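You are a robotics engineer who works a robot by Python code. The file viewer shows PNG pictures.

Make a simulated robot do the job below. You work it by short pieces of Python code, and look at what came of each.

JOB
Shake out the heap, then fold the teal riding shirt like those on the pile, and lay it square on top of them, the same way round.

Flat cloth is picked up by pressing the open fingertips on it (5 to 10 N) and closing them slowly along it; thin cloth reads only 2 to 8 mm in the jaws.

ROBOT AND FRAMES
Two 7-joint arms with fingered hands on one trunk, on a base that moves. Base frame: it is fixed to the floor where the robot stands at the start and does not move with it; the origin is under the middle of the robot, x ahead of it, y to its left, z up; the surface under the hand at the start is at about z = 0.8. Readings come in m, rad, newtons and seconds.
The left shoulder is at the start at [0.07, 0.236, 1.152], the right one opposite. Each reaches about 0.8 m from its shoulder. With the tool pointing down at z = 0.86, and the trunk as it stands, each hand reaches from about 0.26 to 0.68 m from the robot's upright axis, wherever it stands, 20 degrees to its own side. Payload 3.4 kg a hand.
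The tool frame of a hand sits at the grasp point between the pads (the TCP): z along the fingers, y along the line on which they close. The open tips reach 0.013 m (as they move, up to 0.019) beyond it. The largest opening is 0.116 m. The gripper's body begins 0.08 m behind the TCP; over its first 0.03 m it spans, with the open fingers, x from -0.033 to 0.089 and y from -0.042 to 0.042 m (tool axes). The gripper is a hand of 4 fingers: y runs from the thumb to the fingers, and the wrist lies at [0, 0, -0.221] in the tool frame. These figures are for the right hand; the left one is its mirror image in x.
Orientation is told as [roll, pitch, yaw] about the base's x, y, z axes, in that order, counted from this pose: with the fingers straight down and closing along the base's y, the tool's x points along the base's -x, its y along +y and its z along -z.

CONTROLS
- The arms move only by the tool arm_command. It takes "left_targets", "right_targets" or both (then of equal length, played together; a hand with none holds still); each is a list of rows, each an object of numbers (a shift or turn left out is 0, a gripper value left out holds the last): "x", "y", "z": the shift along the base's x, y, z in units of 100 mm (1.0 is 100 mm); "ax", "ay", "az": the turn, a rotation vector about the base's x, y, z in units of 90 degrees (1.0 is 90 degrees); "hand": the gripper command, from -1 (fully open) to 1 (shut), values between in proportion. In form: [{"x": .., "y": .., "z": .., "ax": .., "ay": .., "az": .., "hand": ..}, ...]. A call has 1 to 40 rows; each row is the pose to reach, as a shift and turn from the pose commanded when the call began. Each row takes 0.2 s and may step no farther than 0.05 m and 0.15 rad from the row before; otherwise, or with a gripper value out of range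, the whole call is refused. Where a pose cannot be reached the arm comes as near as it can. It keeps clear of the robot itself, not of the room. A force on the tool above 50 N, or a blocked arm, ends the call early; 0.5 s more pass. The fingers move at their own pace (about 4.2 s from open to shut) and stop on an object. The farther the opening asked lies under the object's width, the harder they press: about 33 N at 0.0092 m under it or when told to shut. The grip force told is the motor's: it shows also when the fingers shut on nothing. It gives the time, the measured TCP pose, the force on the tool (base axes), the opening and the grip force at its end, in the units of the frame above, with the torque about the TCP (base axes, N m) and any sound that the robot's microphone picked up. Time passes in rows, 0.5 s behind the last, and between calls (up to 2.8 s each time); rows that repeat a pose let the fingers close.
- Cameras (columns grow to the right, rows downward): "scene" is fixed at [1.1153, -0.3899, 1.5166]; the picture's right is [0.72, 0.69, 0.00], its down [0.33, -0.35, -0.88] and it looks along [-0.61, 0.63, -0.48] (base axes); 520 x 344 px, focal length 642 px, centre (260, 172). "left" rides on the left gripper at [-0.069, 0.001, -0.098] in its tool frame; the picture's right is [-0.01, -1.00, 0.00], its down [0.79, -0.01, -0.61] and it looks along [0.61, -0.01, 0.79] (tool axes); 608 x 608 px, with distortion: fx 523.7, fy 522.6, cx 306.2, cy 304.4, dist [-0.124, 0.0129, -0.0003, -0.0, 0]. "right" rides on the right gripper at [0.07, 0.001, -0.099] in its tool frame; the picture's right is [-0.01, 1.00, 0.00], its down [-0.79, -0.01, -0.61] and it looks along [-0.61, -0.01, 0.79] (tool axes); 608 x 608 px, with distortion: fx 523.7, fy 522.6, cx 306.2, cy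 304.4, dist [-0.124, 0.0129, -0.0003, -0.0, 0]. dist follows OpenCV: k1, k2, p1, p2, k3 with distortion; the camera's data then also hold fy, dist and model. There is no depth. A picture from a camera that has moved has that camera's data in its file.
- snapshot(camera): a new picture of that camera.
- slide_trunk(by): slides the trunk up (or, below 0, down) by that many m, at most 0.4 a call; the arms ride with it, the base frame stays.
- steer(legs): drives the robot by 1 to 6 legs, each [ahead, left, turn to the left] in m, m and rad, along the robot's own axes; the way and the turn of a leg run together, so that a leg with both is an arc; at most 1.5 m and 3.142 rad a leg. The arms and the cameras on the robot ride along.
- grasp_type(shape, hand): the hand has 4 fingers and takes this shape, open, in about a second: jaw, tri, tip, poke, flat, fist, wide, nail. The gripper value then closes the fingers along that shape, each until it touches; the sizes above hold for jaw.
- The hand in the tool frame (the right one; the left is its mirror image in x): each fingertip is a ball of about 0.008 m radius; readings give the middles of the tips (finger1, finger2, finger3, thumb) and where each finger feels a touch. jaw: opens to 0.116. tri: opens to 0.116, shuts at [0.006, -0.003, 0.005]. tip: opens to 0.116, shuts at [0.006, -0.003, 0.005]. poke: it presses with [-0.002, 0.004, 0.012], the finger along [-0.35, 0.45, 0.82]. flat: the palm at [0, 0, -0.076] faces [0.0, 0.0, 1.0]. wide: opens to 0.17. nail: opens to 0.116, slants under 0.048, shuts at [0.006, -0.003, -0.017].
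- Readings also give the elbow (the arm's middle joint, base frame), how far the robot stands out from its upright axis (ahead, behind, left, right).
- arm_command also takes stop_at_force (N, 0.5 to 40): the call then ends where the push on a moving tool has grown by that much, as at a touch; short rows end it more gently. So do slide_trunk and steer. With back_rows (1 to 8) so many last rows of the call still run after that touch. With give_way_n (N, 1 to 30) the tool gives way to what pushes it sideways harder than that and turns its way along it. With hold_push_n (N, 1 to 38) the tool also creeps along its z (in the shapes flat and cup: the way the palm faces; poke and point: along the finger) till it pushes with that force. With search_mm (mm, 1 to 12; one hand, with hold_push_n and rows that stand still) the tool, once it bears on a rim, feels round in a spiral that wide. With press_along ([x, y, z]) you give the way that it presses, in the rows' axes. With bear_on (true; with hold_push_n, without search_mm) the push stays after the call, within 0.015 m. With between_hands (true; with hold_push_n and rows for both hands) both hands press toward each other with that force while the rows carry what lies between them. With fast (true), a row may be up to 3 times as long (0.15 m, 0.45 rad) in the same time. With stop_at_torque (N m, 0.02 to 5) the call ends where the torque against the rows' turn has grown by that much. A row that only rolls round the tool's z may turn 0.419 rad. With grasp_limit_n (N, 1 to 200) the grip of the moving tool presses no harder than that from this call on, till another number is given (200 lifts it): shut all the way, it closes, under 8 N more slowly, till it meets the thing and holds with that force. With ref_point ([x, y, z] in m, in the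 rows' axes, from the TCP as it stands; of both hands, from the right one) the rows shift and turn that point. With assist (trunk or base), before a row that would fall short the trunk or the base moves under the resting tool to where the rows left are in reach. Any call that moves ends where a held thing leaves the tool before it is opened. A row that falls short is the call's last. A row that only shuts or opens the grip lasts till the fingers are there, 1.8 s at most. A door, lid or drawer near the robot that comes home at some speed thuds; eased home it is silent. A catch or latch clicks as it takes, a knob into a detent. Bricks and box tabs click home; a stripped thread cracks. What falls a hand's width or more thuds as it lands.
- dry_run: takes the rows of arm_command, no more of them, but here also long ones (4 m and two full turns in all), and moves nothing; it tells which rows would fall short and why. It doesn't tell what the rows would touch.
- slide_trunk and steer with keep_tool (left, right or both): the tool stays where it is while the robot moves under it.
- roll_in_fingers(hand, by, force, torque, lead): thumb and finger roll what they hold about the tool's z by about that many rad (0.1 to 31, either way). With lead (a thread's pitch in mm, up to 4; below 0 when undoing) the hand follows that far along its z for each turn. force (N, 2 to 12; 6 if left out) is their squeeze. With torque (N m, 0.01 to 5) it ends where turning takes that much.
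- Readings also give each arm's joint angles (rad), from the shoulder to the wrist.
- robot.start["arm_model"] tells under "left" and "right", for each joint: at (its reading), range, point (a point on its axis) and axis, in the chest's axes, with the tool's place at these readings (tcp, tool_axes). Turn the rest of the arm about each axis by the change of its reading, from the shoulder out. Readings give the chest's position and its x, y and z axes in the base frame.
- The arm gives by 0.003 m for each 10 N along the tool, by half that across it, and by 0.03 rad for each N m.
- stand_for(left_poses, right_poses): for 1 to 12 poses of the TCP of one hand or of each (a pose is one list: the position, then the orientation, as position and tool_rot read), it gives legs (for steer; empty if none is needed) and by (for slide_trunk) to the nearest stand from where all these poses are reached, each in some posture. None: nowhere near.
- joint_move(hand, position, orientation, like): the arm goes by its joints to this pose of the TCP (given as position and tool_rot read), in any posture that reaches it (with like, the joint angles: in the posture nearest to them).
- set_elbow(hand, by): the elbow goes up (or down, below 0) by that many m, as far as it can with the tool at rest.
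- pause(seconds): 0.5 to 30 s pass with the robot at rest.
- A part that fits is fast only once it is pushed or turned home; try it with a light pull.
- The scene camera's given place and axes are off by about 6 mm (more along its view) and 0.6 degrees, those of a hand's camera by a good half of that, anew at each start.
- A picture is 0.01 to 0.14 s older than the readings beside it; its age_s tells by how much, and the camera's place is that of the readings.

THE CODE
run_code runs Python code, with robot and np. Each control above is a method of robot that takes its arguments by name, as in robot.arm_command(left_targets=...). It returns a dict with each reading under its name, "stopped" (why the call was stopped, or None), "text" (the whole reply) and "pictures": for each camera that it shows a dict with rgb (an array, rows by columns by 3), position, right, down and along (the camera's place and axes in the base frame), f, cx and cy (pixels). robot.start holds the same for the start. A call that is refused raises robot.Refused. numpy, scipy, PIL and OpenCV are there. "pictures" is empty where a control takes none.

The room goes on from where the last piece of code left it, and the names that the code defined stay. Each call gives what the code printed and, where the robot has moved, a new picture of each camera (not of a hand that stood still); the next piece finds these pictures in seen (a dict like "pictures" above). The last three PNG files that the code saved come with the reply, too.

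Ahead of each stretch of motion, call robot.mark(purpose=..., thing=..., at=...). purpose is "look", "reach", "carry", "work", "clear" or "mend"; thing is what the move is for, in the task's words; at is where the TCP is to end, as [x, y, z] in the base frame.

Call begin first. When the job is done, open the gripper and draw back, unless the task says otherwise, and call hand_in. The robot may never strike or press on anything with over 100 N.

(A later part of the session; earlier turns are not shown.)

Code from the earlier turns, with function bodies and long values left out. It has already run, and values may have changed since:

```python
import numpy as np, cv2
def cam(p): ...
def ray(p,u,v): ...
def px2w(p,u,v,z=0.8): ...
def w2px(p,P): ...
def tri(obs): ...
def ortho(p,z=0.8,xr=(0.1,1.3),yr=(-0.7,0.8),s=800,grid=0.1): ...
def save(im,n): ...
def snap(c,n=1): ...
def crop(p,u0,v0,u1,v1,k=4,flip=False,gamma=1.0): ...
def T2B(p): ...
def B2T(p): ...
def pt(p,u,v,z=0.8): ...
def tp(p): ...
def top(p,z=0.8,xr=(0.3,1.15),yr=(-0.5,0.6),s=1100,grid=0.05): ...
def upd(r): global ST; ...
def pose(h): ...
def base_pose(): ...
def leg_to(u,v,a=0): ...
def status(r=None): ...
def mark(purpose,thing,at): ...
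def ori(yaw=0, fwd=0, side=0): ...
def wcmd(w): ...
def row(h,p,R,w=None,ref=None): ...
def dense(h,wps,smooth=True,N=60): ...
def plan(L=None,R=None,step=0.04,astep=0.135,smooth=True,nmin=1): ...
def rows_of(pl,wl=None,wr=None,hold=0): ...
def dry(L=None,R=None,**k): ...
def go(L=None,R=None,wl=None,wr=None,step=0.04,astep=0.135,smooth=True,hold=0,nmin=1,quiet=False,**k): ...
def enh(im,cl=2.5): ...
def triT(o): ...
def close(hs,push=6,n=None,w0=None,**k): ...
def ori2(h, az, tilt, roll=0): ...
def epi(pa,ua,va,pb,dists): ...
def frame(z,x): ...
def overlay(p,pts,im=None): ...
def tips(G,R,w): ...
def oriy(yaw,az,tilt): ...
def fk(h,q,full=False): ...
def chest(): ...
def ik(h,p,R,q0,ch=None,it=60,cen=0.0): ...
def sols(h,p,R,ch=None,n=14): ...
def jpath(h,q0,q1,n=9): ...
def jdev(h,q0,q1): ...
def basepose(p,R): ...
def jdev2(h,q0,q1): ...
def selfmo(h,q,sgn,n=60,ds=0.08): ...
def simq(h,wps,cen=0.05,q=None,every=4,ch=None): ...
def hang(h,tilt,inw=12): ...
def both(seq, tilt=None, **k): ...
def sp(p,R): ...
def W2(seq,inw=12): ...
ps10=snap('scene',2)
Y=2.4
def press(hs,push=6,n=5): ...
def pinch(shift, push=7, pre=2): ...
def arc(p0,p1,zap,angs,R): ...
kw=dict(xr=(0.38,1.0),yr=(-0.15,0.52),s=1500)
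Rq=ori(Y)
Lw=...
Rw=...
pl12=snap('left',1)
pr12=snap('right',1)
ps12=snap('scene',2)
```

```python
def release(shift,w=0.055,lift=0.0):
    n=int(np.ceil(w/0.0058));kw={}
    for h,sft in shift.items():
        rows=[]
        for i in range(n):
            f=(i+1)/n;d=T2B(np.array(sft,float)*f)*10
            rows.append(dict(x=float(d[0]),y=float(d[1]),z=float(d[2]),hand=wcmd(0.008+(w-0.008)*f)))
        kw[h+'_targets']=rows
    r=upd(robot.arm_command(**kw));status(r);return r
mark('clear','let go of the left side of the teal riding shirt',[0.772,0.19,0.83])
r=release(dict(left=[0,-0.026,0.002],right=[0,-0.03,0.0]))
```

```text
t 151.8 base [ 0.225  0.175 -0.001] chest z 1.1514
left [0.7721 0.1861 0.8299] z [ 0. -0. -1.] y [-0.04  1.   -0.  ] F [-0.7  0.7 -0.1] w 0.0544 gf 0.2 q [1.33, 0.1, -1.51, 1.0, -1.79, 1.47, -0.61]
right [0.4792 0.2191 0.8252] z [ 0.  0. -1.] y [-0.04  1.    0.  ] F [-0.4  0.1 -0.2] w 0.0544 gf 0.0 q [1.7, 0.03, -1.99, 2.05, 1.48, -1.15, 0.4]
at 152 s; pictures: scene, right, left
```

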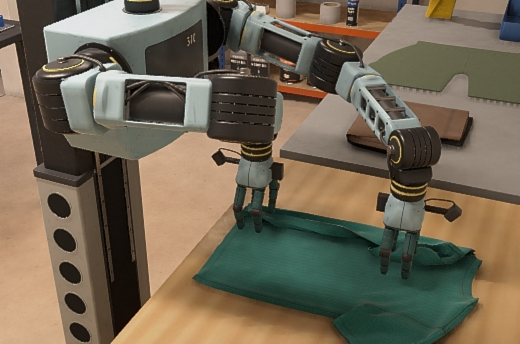

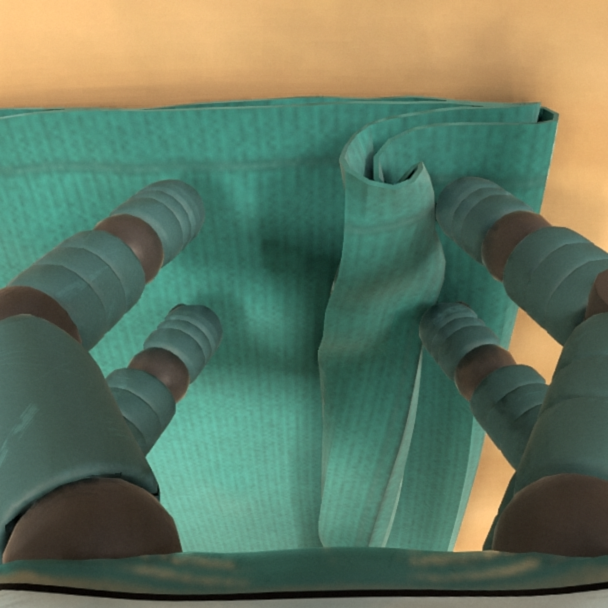

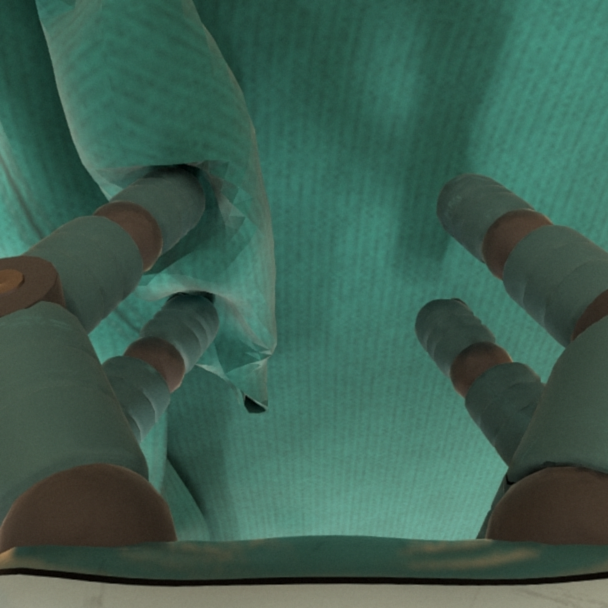

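```python
mark('work','smooth the folded left side of the teal riding shirt',[0.772,0.15,0.85])
r=go(L=[([0.772,0.168,0.831],Rq),([0.772,0.152,0.838],Rq),([0.772,0.14,0.875],Rq)],R=[([0.479,0.195,0.824],Rq),([0.479,0.172,0.826],Rq),([0.479,0.155,0.87],Rq)],step=0.012)
ps13=snap('scene',2);save(enh(crop(ps13,180,150,500,344,4,gamma=0.7),2),'a.png')
```

```text
t 154.8 base [ 0.225  0.175 -0.001] chest z 1.1535
left [0.7715 0.141  0.8748] z [-0.  0. -1.] y [-0.05  1.    0.  ] F [-0.3  0.1  0.2] w 0.0544 gf 0.1 q [1.41, -0.07, -1.48, 0.85, -1.76, 1.54, -0.61]
right [0.4791 0.1561 0.8697] z [ 0.  0. -1.] y [-0.04  1.    0.  ] F [-0.2 -0.2 -0.3] w 0.0547 gf 0.1 q [1.83, 0.29, -1.96, 2.3, 1.54, -1.18, 0.36]
at 155 s; pictures: scene, right, left, a.png
```

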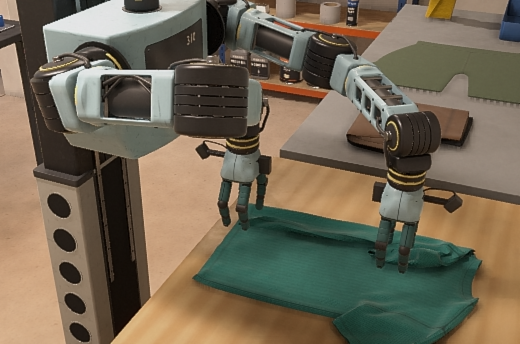

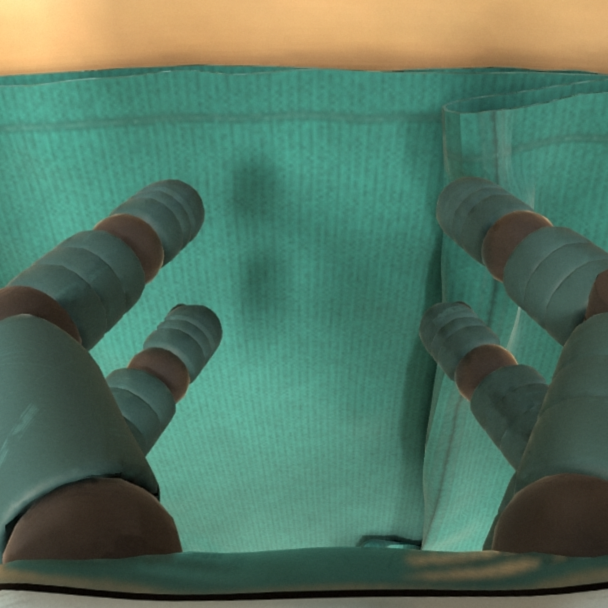

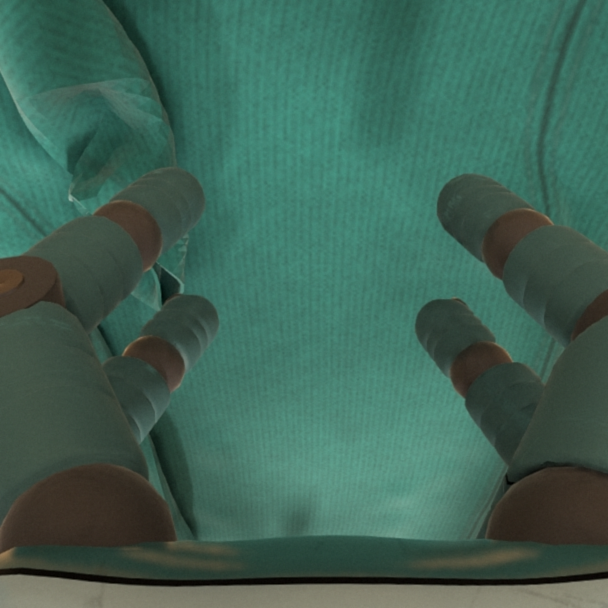

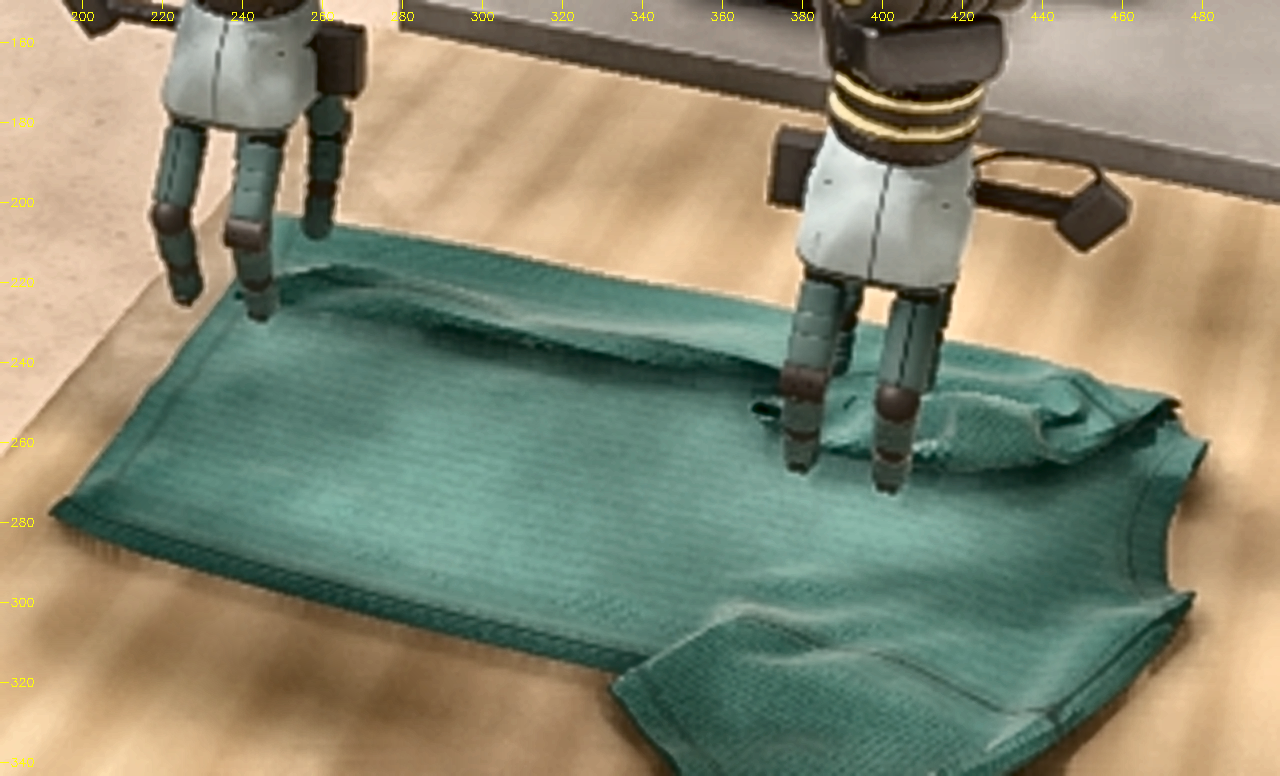

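```python
mark('reach','left sleeve of the teal riding shirt',[0.83,0.22,0.95])
r=go(L=[([0.80,0.18,0.92],ori(Y,8)),([0.83,0.22,0.95],ori(Y,18))],R=[([0.50,0.08,0.94],ori(Y)),([0.58,-0.01,0.99],ori(Y,-5))],wl=0.07,wr=0.07,step=0.03)
pl14=snap('left',3);pr14=snap('right',2)
save(enh(top(pl14,0.812,xr=(0.62,0.95),yr=(0.08,0.36),s=3200,grid=0.02),2),'a.png');save(top(pr14,0.806,**kw),'b.png')
```

```text
t 157.1 base [ 0.225  0.175 -0.001] chest z 1.1513
left [0.8294 0.2193 0.9501] z [ 0.31 -0.   -0.95] y [-0.04  1.   -0.01] F [-1.4  0.1 -1. ] w 0.0694 gf 0.1 q [1.53, 0.27, -1.48, 1.25, -1.89, 1.46, -0.54]
right [ 0.5797 -0.0115  0.9902] z [-0.09  0.01 -1.  ] y [-0.04  1.    0.01] F [-0.3  0.   0.1] w 0.0701 gf 0.2 q [2.05, 1.01, -1.87, 2.21, 1.92, -1.54, -0.47]
at 157 s; pictures: scene, right, left, a.png, b.png
```

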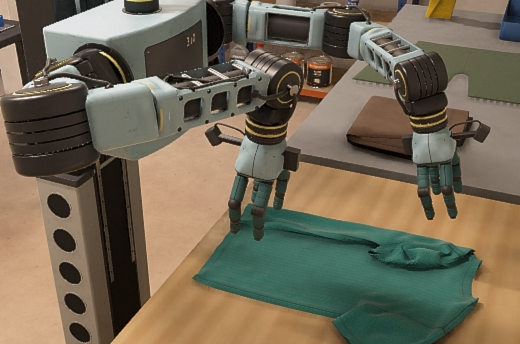

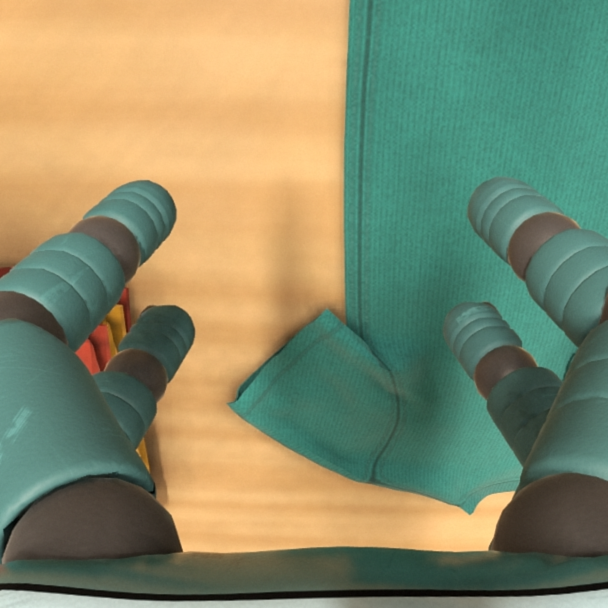

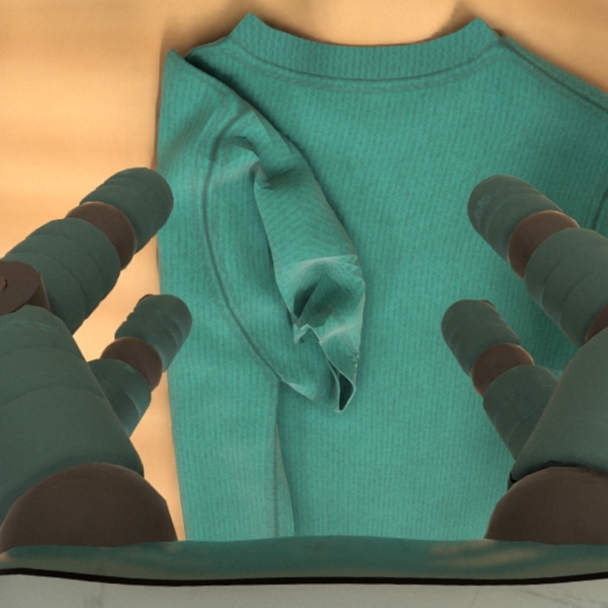

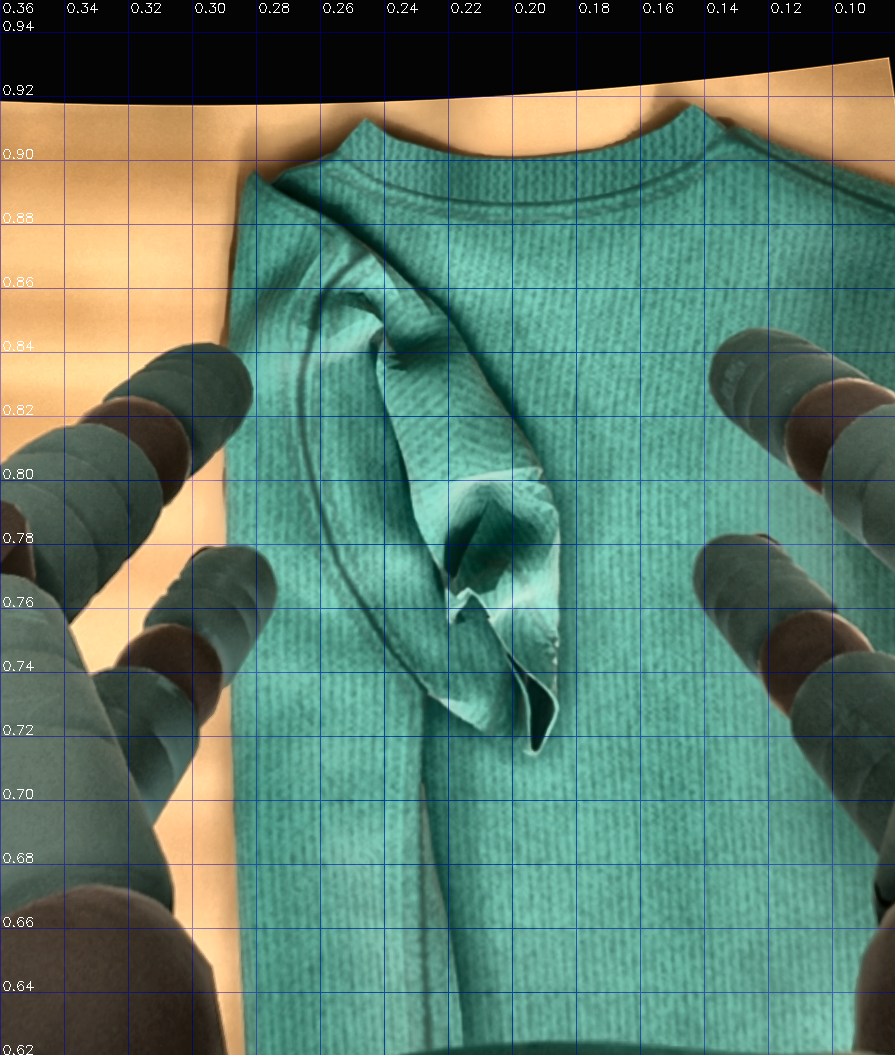

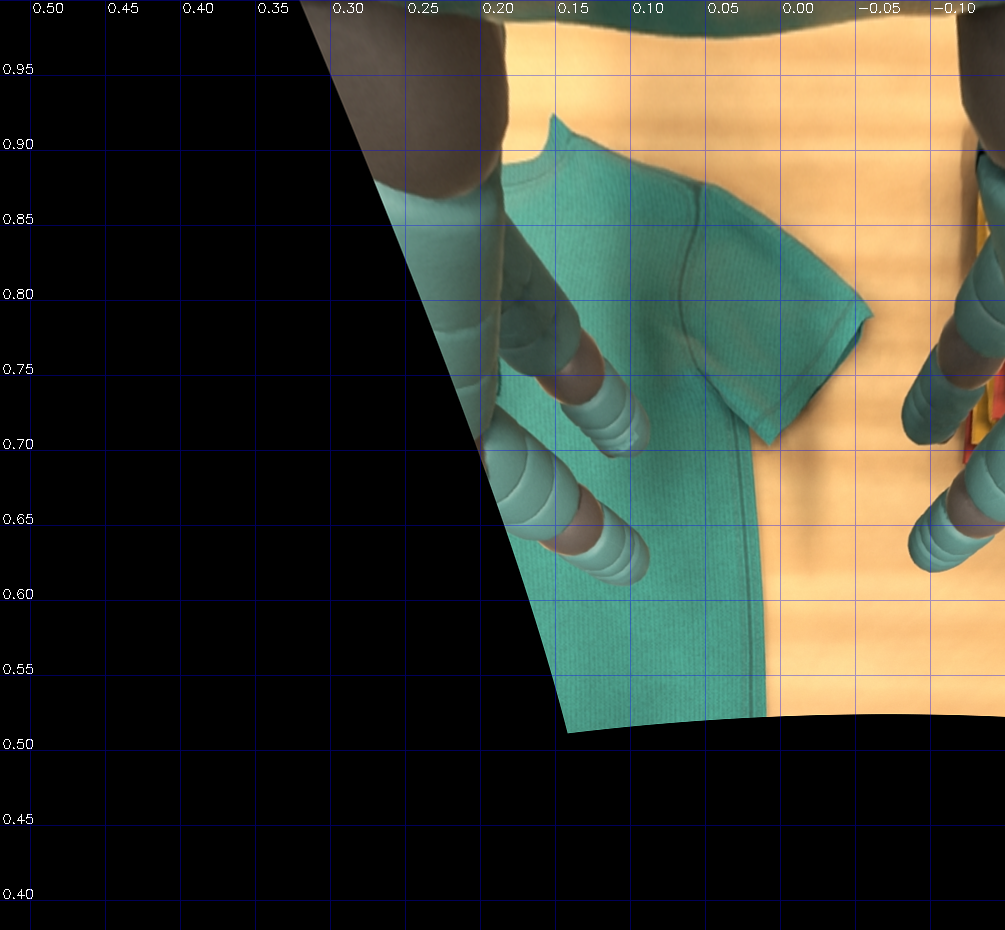

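```python
Rs=ori(18)
mark('work','smooth the left sleeve of the teal riding shirt',[0.812,0.155,0.825])
r=go(L=[([0.79,0.255,0.87],ori(14,4)),([0.780,0.258,0.832],Rs)],wl=0.014,step=0.02,hold=2,quiet=True)
r=go(L=[([0.781,0.255,0.8235],Rs),([0.792,0.22,0.823],Rs),([0.803,0.185,0.823],Rs),([0.811,0.16,0.825],Rs),([0.815,0.15,0.85],Rs),([0.82,0.18,0.93],ori(10,12))],wl=[0.014]*10+[0.06],step=0.014)
pl15=snap('left',3)
save(enh(top(pl15,0.812,xr=(0.62,0.95),yr=(0.08,0.36),s=3200,grid=0.02),2),'a.png')
```

```text
t 161.2 base [ 0.225  0.175 -0.001] chest z 1.1513
left [0.8109 0.1609 0.8251] z [ 0.  0. -1.] y [-0.3   0.95  0.  ] F [-0.5  0.4  0. ] w 0.0141 gf 0.0 q [1.36, -0.32, -1.49, 0.23, -1.76, 1.41, -0.7]
right [ 0.5799 -0.0109  0.9901] z [-0.09  0.   -1.  ] y [-0.04  1.    0.  ] F [-0.2  0.2  0.2] w 0.0701 gf 0.0 q [2.05, 1.0, -1.87, 2.21, 1.92, -1.54, -0.47]
at 161 s; pictures: scene, left, a.png
```

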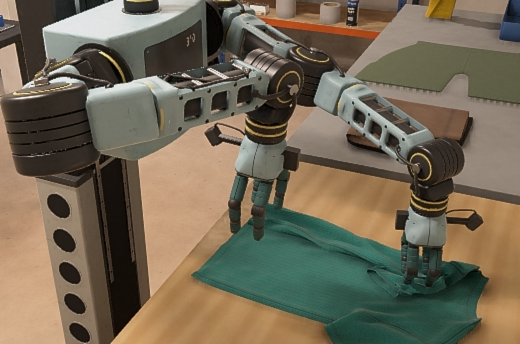

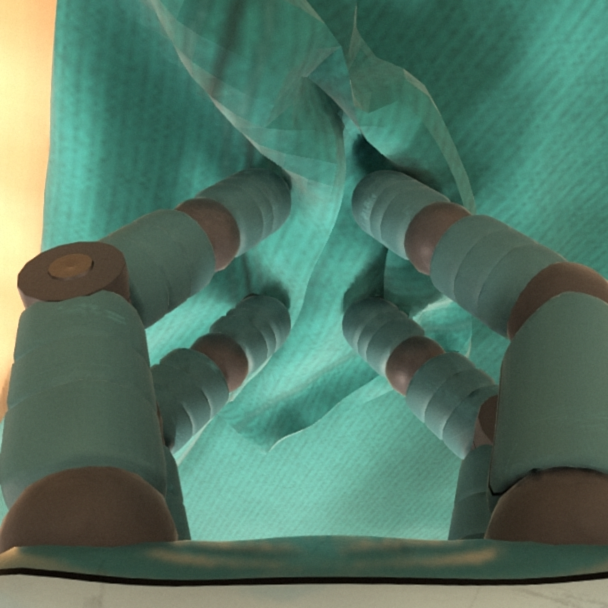

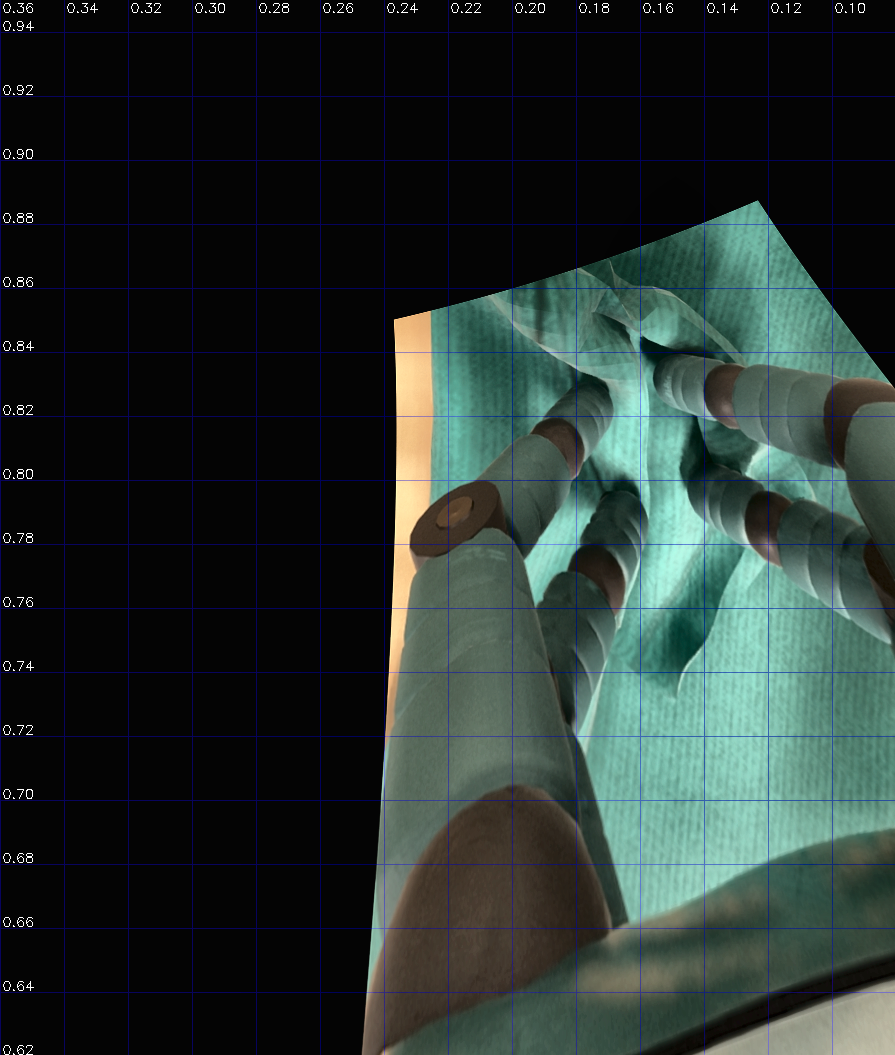

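```python
print(r['text'][-600:])
ps15=snap('scene',3);pr15=snap('right',2)
save(enh(crop(ps15,180,150,510,344,4,gamma=0.7),2),'a.png');save(top(ps15,0.805,**kw),'b.png');save(top(pr15,0.806,**kw),'c.png')
```

```text
0.0701
right_grip_force: 0.0
right_shape: jaw
right_fingertips: [[0.019, 0.0423, 0.0055], [-0.0187, 0.0412, 0.0056], [-0.0187, -0.0425, 0.0052], [0.0188, -0.0416, 0.0059]]
right_joint angles: [2.049, 1.002, -1.871, 2.206, 1.915, -1.545, -0.466]
right_elbow: [0.516, -0.098, 1.222]
left joints allow a turn about the tool's z of: [2.269, -3.665]
trunk travel left (down, up): [-0.658, 0.282]
robot x, y, heading: [0.147, 0.2439, 0.366]
stands out: [0.68, 0.26, 0.3, 0.52]
chest position: [0.149, 0.2458, 1.1513]
chest axes: [[0.9356, 0.3532, -0.003], [-0.3532, 0.9356, 0.0008], [0.0031, 0.0003, 1.0]]
at 161 s; pictures: a.png, b.png, c.png
```

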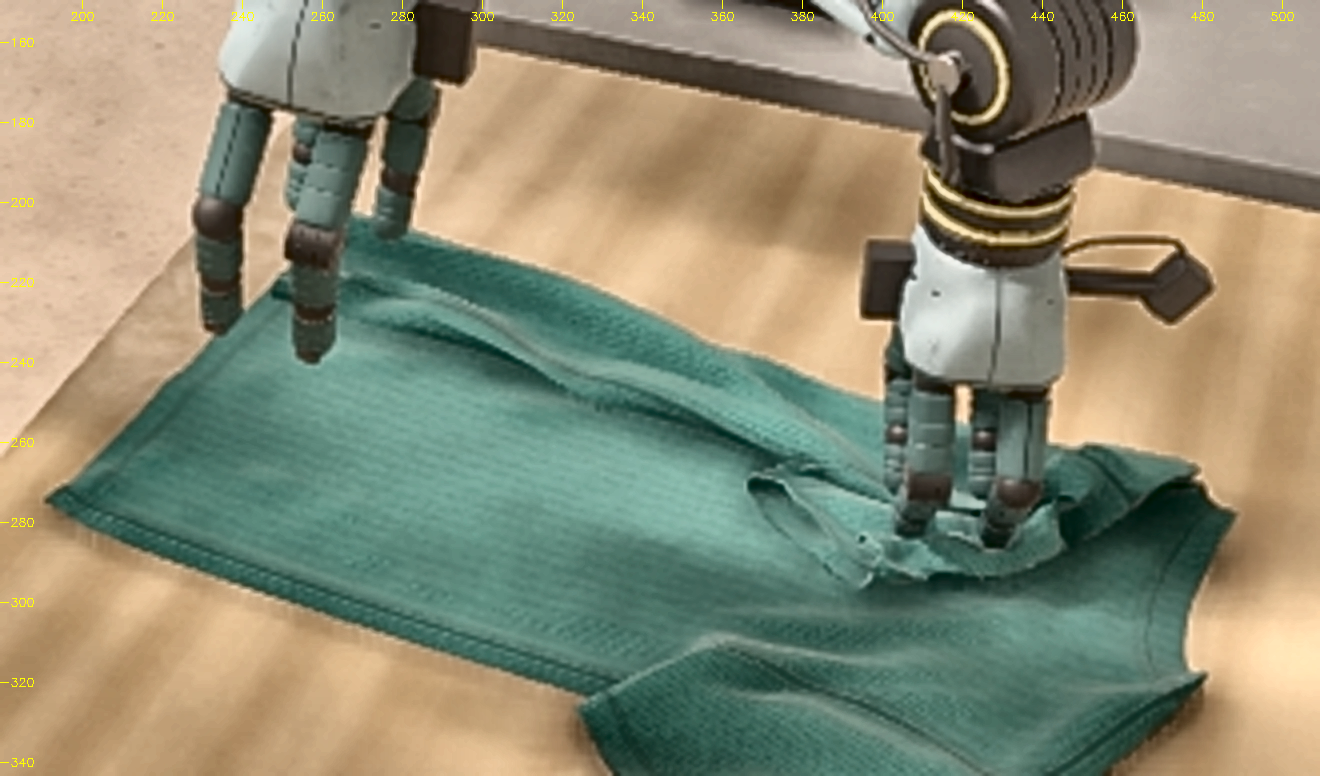

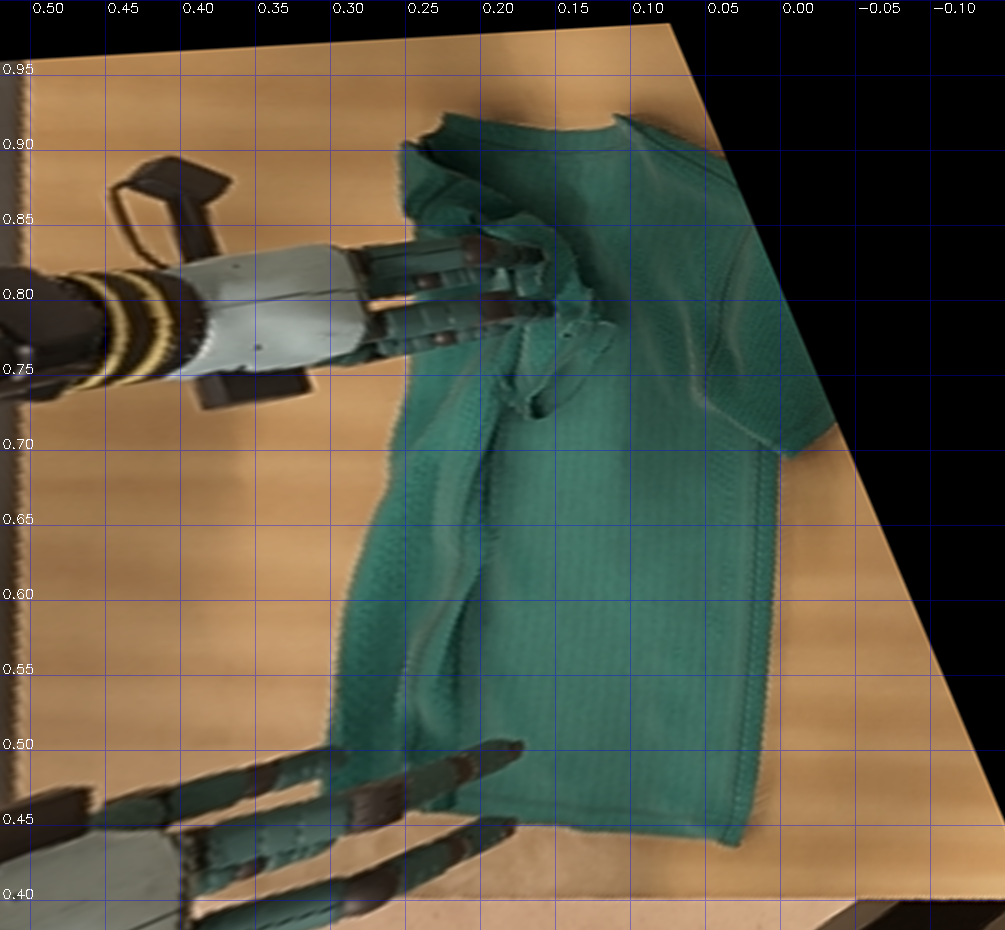

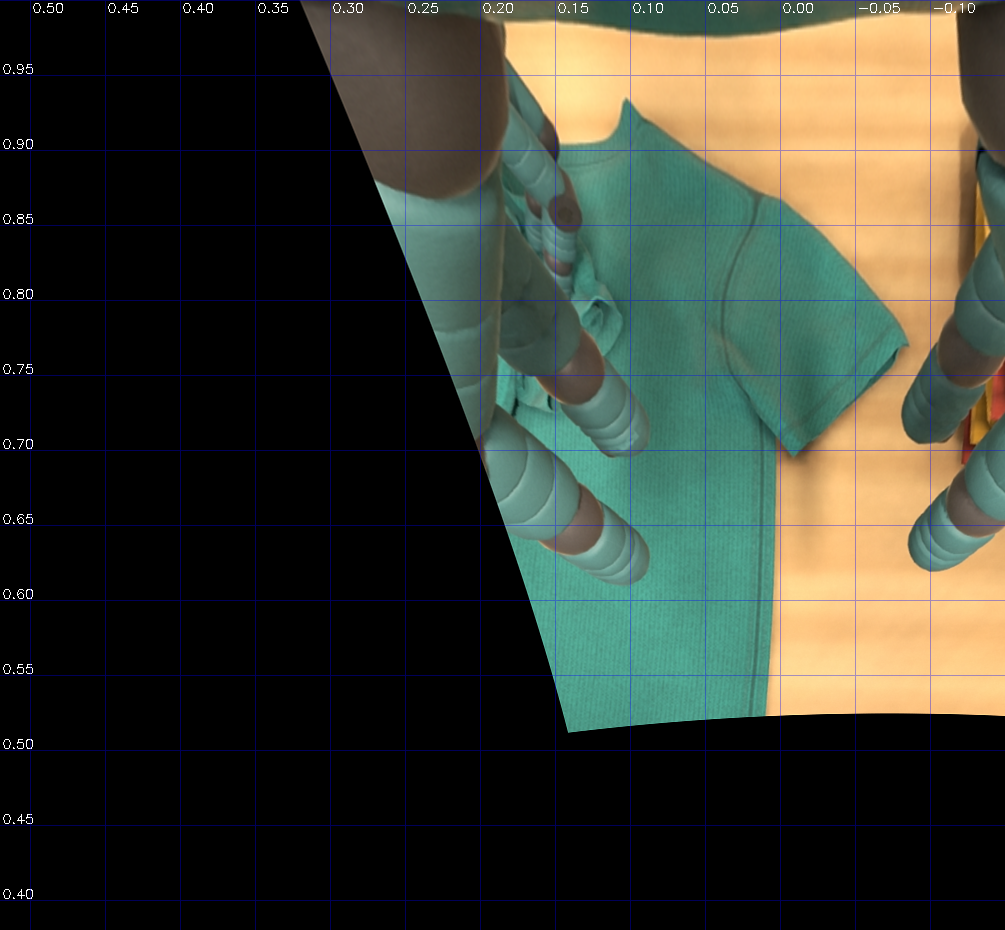

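```python
mark('mend','draw the teal riding shirt straight again',[0.796,0.22,0.823])
p=pose('left')[0]
pl=plan(L=[([0.796,0.222,p[2]],ori(24))],step=0.008)
rows=[{}]*3+rows_of(pl)['left_targets']
r=upd(robot.arm_command(left_targets=rows,hold_push_n=3));status(r)
ps16=snap('scene',3);pr16=snap('right',2)
save(enh(crop(ps16,180,150,510,344,4,gamma=0.7),2),'a.png');save(top(ps16,0.805,**kw),'b.png');save(top(pr16,0.806,**kw),'c.png')
```

```text
t 164.0 base [ 0.225  0.175 -0.001] chest z 1.1526
left [0.7947 0.2223 0.8186] z [ 0.01  0.   -1.  ] y [-0.41  0.91  0.  ] F [-0.2 -0.3  2.3] w 0.0138 gf 0.1 q [1.34, 0.13, -1.54, 0.92, -1.76, 1.42, -0.34]
right [ 0.58   -0.0111  0.9895] z [-0.09  0.   -1.  ] y [-0.04  1.    0.  ] F [-0.5  0.1  0.3] w 0.0701 gf 0.1 q [2.04, 1.0, -1.87, 2.21, 1.91, -1.54, -0.47]
at 164 s; pictures: scene, left, a.png, b.png, c.png
```

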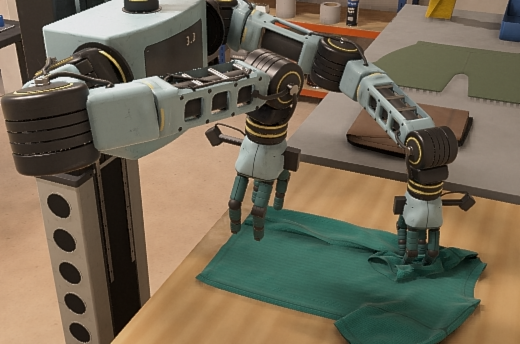

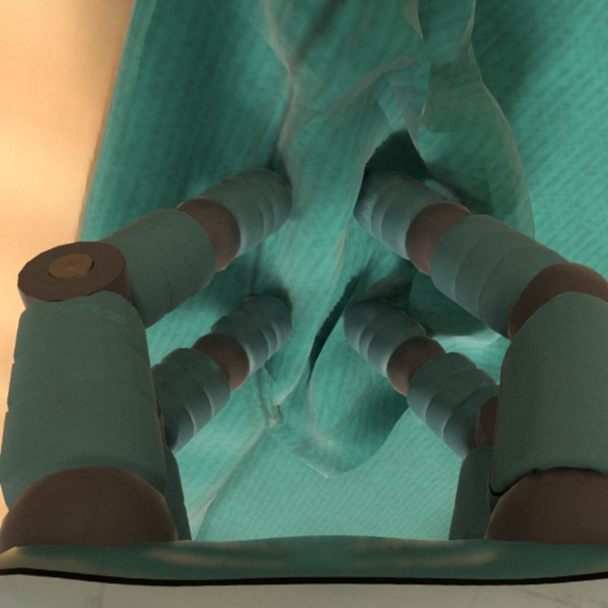

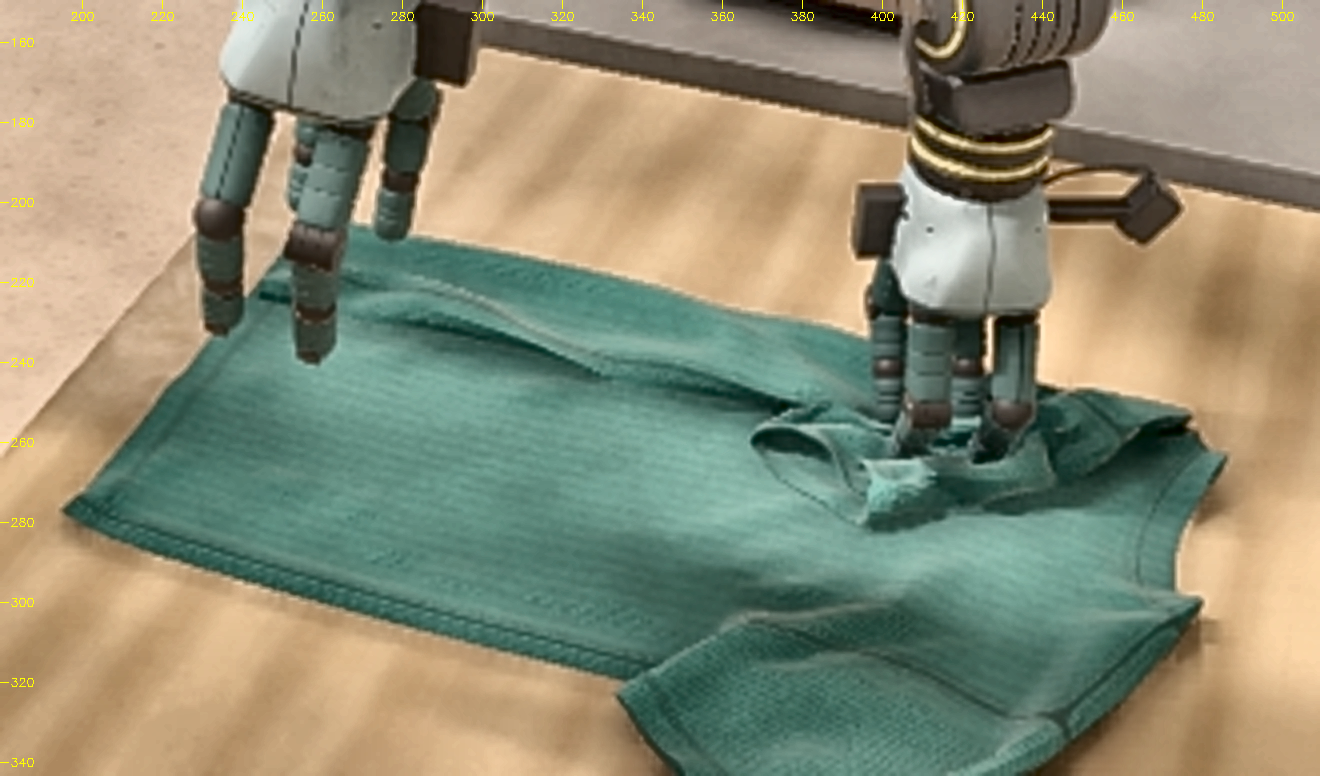

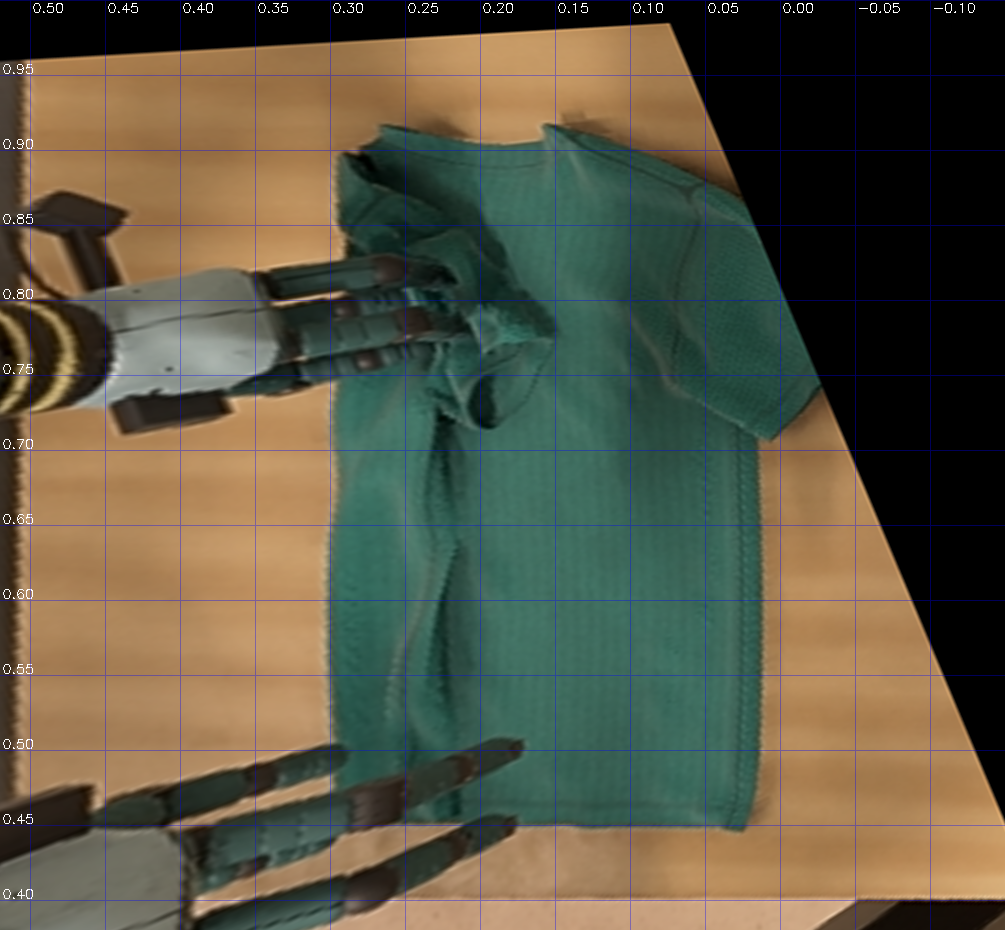

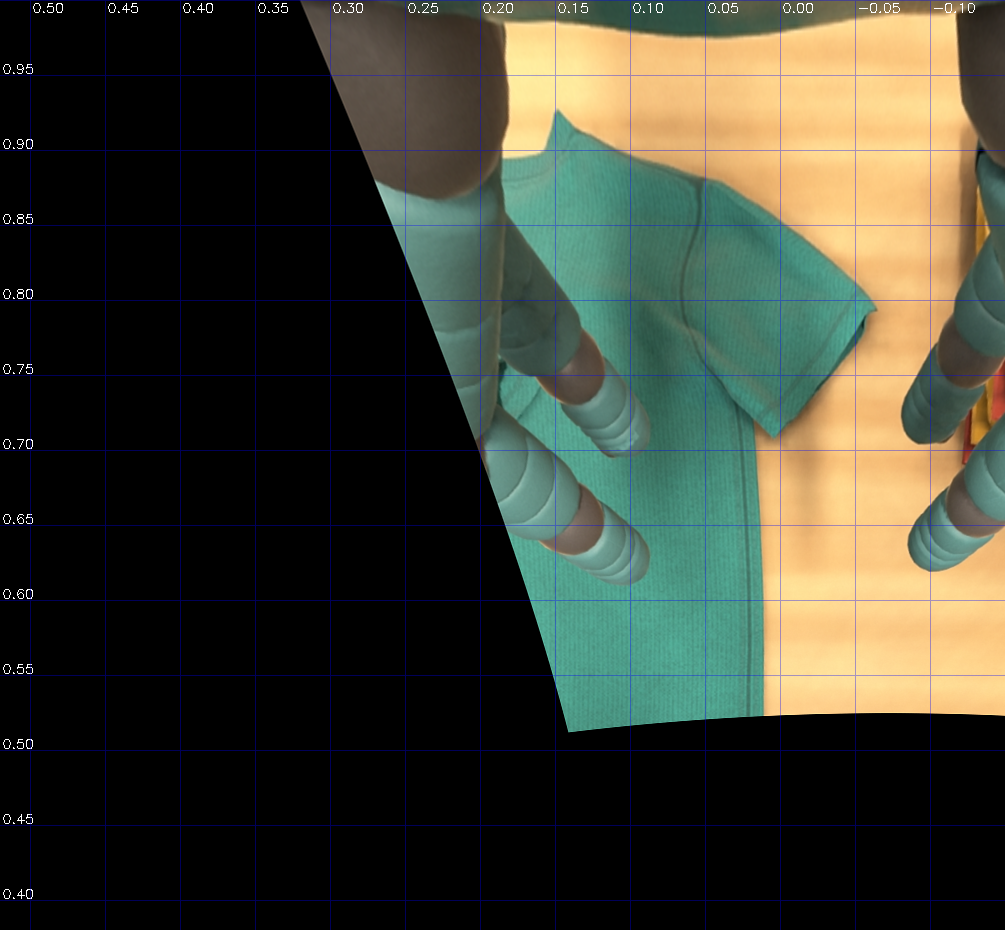

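```python
mark('mend','left sleeve of the teal riding shirt',[0.82,0.2,0.93])
r=go(L=[([0.795,0.222,0.86],ori(22,2)),([0.82,0.20,0.93],ori(8,16))],wl=[0.02,0.02,0.07],step=0.025,hold=4)
pl17=snap('left',3);ps17=snap('scene',3)
save(enh(top(pl17,0.812,xr=(0.62,0.95),yr=(0.08,0.36),s=3200,grid=0.02),2),'a.png');save(enh(crop(ps17,340,210,500,320,8,gamma=0.7),2),'b.png')
```

```text
t 165.9 base [ 0.225  0.175 -0.001] chest z 1.1526
left [0.8199 0.1999 0.9292] z [ 0.27 -0.   -0.96] y [-0.14  0.99 -0.04] F [-1.2  0.3 -0.4] w 0.0704 gf 0.1 q [1.53, 0.21, -1.53, 1.21, -1.85, 1.43, -0.42]
right [ 0.58   -0.0109  0.9896] z [-0.09  0.   -1.  ] y [-0.04  1.    0.  ] F [-0.3 -0.1  0. ] w 0.0701 gf 0.1 q [2.04, 1.0, -1.87, 2.21, 1.91, -1.54, -0.47]
at 166 s; pictures: scene, left, a.png, b.png
```

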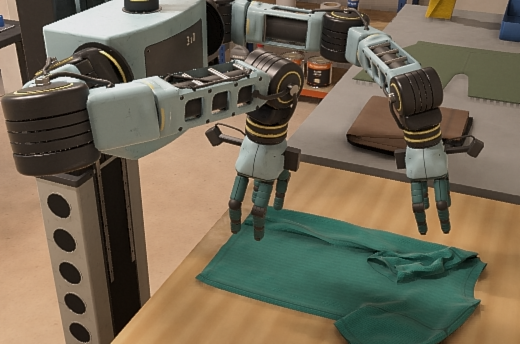

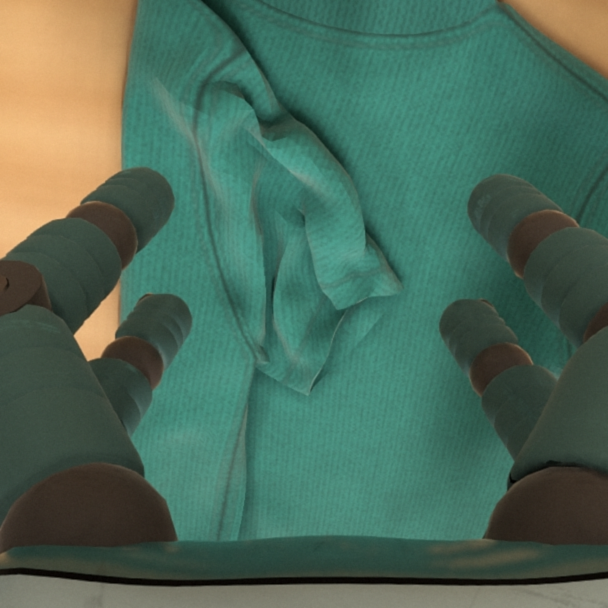

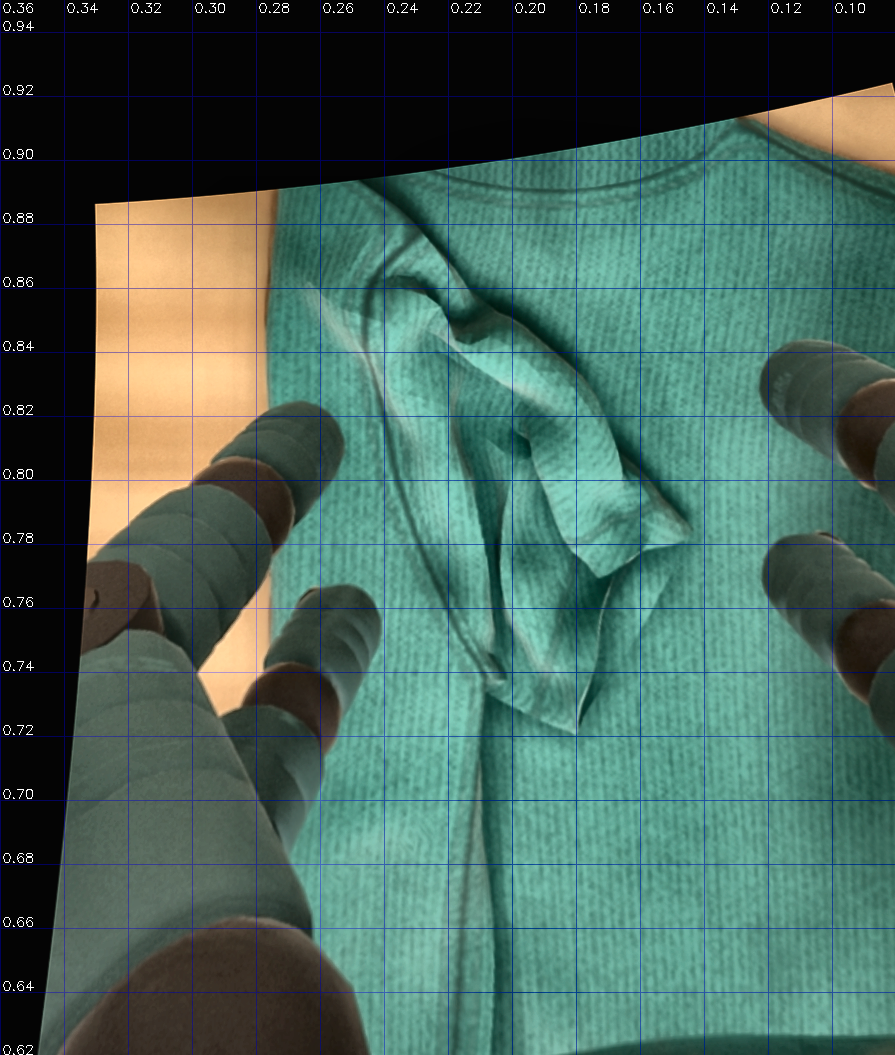

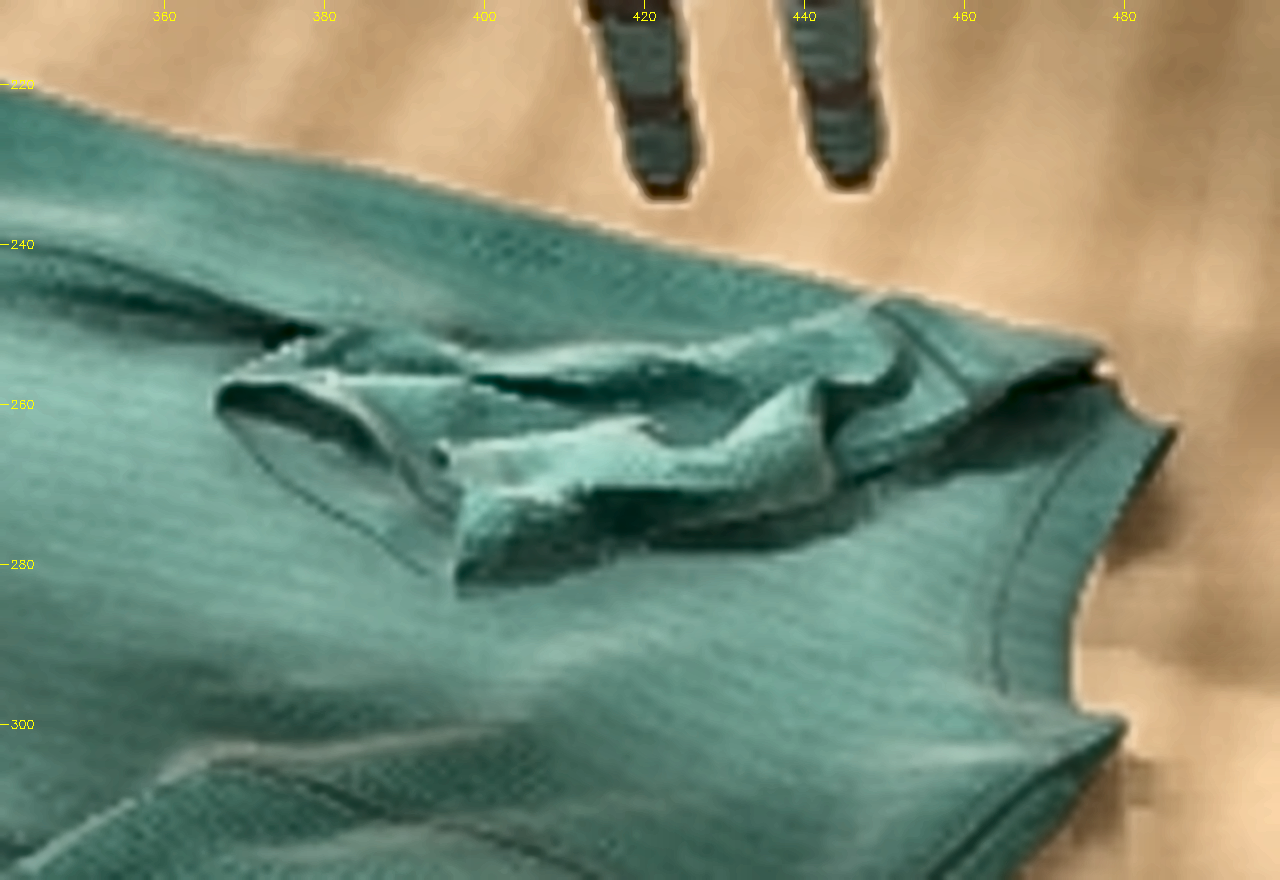

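```python
R_0=ori(0)
Lw=[([0.68,0.24,0.95],ori(4,6)),([0.53,0.15,0.93],R_0),([0.482,0.03,0.87],R_0)]
Rw=[([0.68,-0.07,0.97],R_0),([0.77,-0.06,0.93],R_0),([0.791,-0.041,0.87],R_0)]
dry(L=Lw+[([0.482,0.024,0.813],R_0),([0.482,0.08,0.843],R_0),([0.482,0.135,0.825],R_0)],R=Rw+[([0.791,-0.041,0.813],R_0),([0.791,0.09,0.90],ori(0,6)),([0.791,0.205,0.838],ori(0,10))])
simq('left',Lw);simq('right',Rw);
```

```text
21 rows: every row is in reach
left fingertips at the last pose, as now bent (base frame): [[0.404, 0.346, 0.82], [0.369, 0.333, 0.82], [0.399, 0.253, 0.82], [0.435, 0.266, 0.82]]
right fingertips at the last pose, as now bent (base frame): [[0.632, 0.509, 0.83], [0.668, 0.521, 0.837], [0.698, 0.442, 0.837], [0.664, 0.43, 0.83]]
left [0.79 0.22 0.94] [ 1.55  0.34 -1.54  1.4  -1.8   1.47 -0.37] 0.0
left [0.63 0.23 0.95] [ 1.64  0.54 -1.59  1.96 -1.58  1.55 -0.09] 0.0
left [0.52 0.13 0.92] [ 1.68  0.17 -1.67  2.02 -1.51  1.45  0.27] 0.0
left [0.48 0.03 0.87] [ 1.59 -0.23 -1.77  1.68 -1.57  1.37  0.35] 0.0
right [ 0.61 -0.03  0.99] [ 2.    1.03 -1.86  2.12  1.85 -1.56 -0.56] 0.0
right [ 0.74 -0.07  0.95] [ 1.78  0.84 -1.79  1.6   1.71 -1.51 -0.84] 0.0
right [ 0.79 -0.04  0.87] [ 1.56  0.6  -1.75  1.25  1.62 -1.39 -0.93] 0.0
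at 166 s; pictures: scene
```

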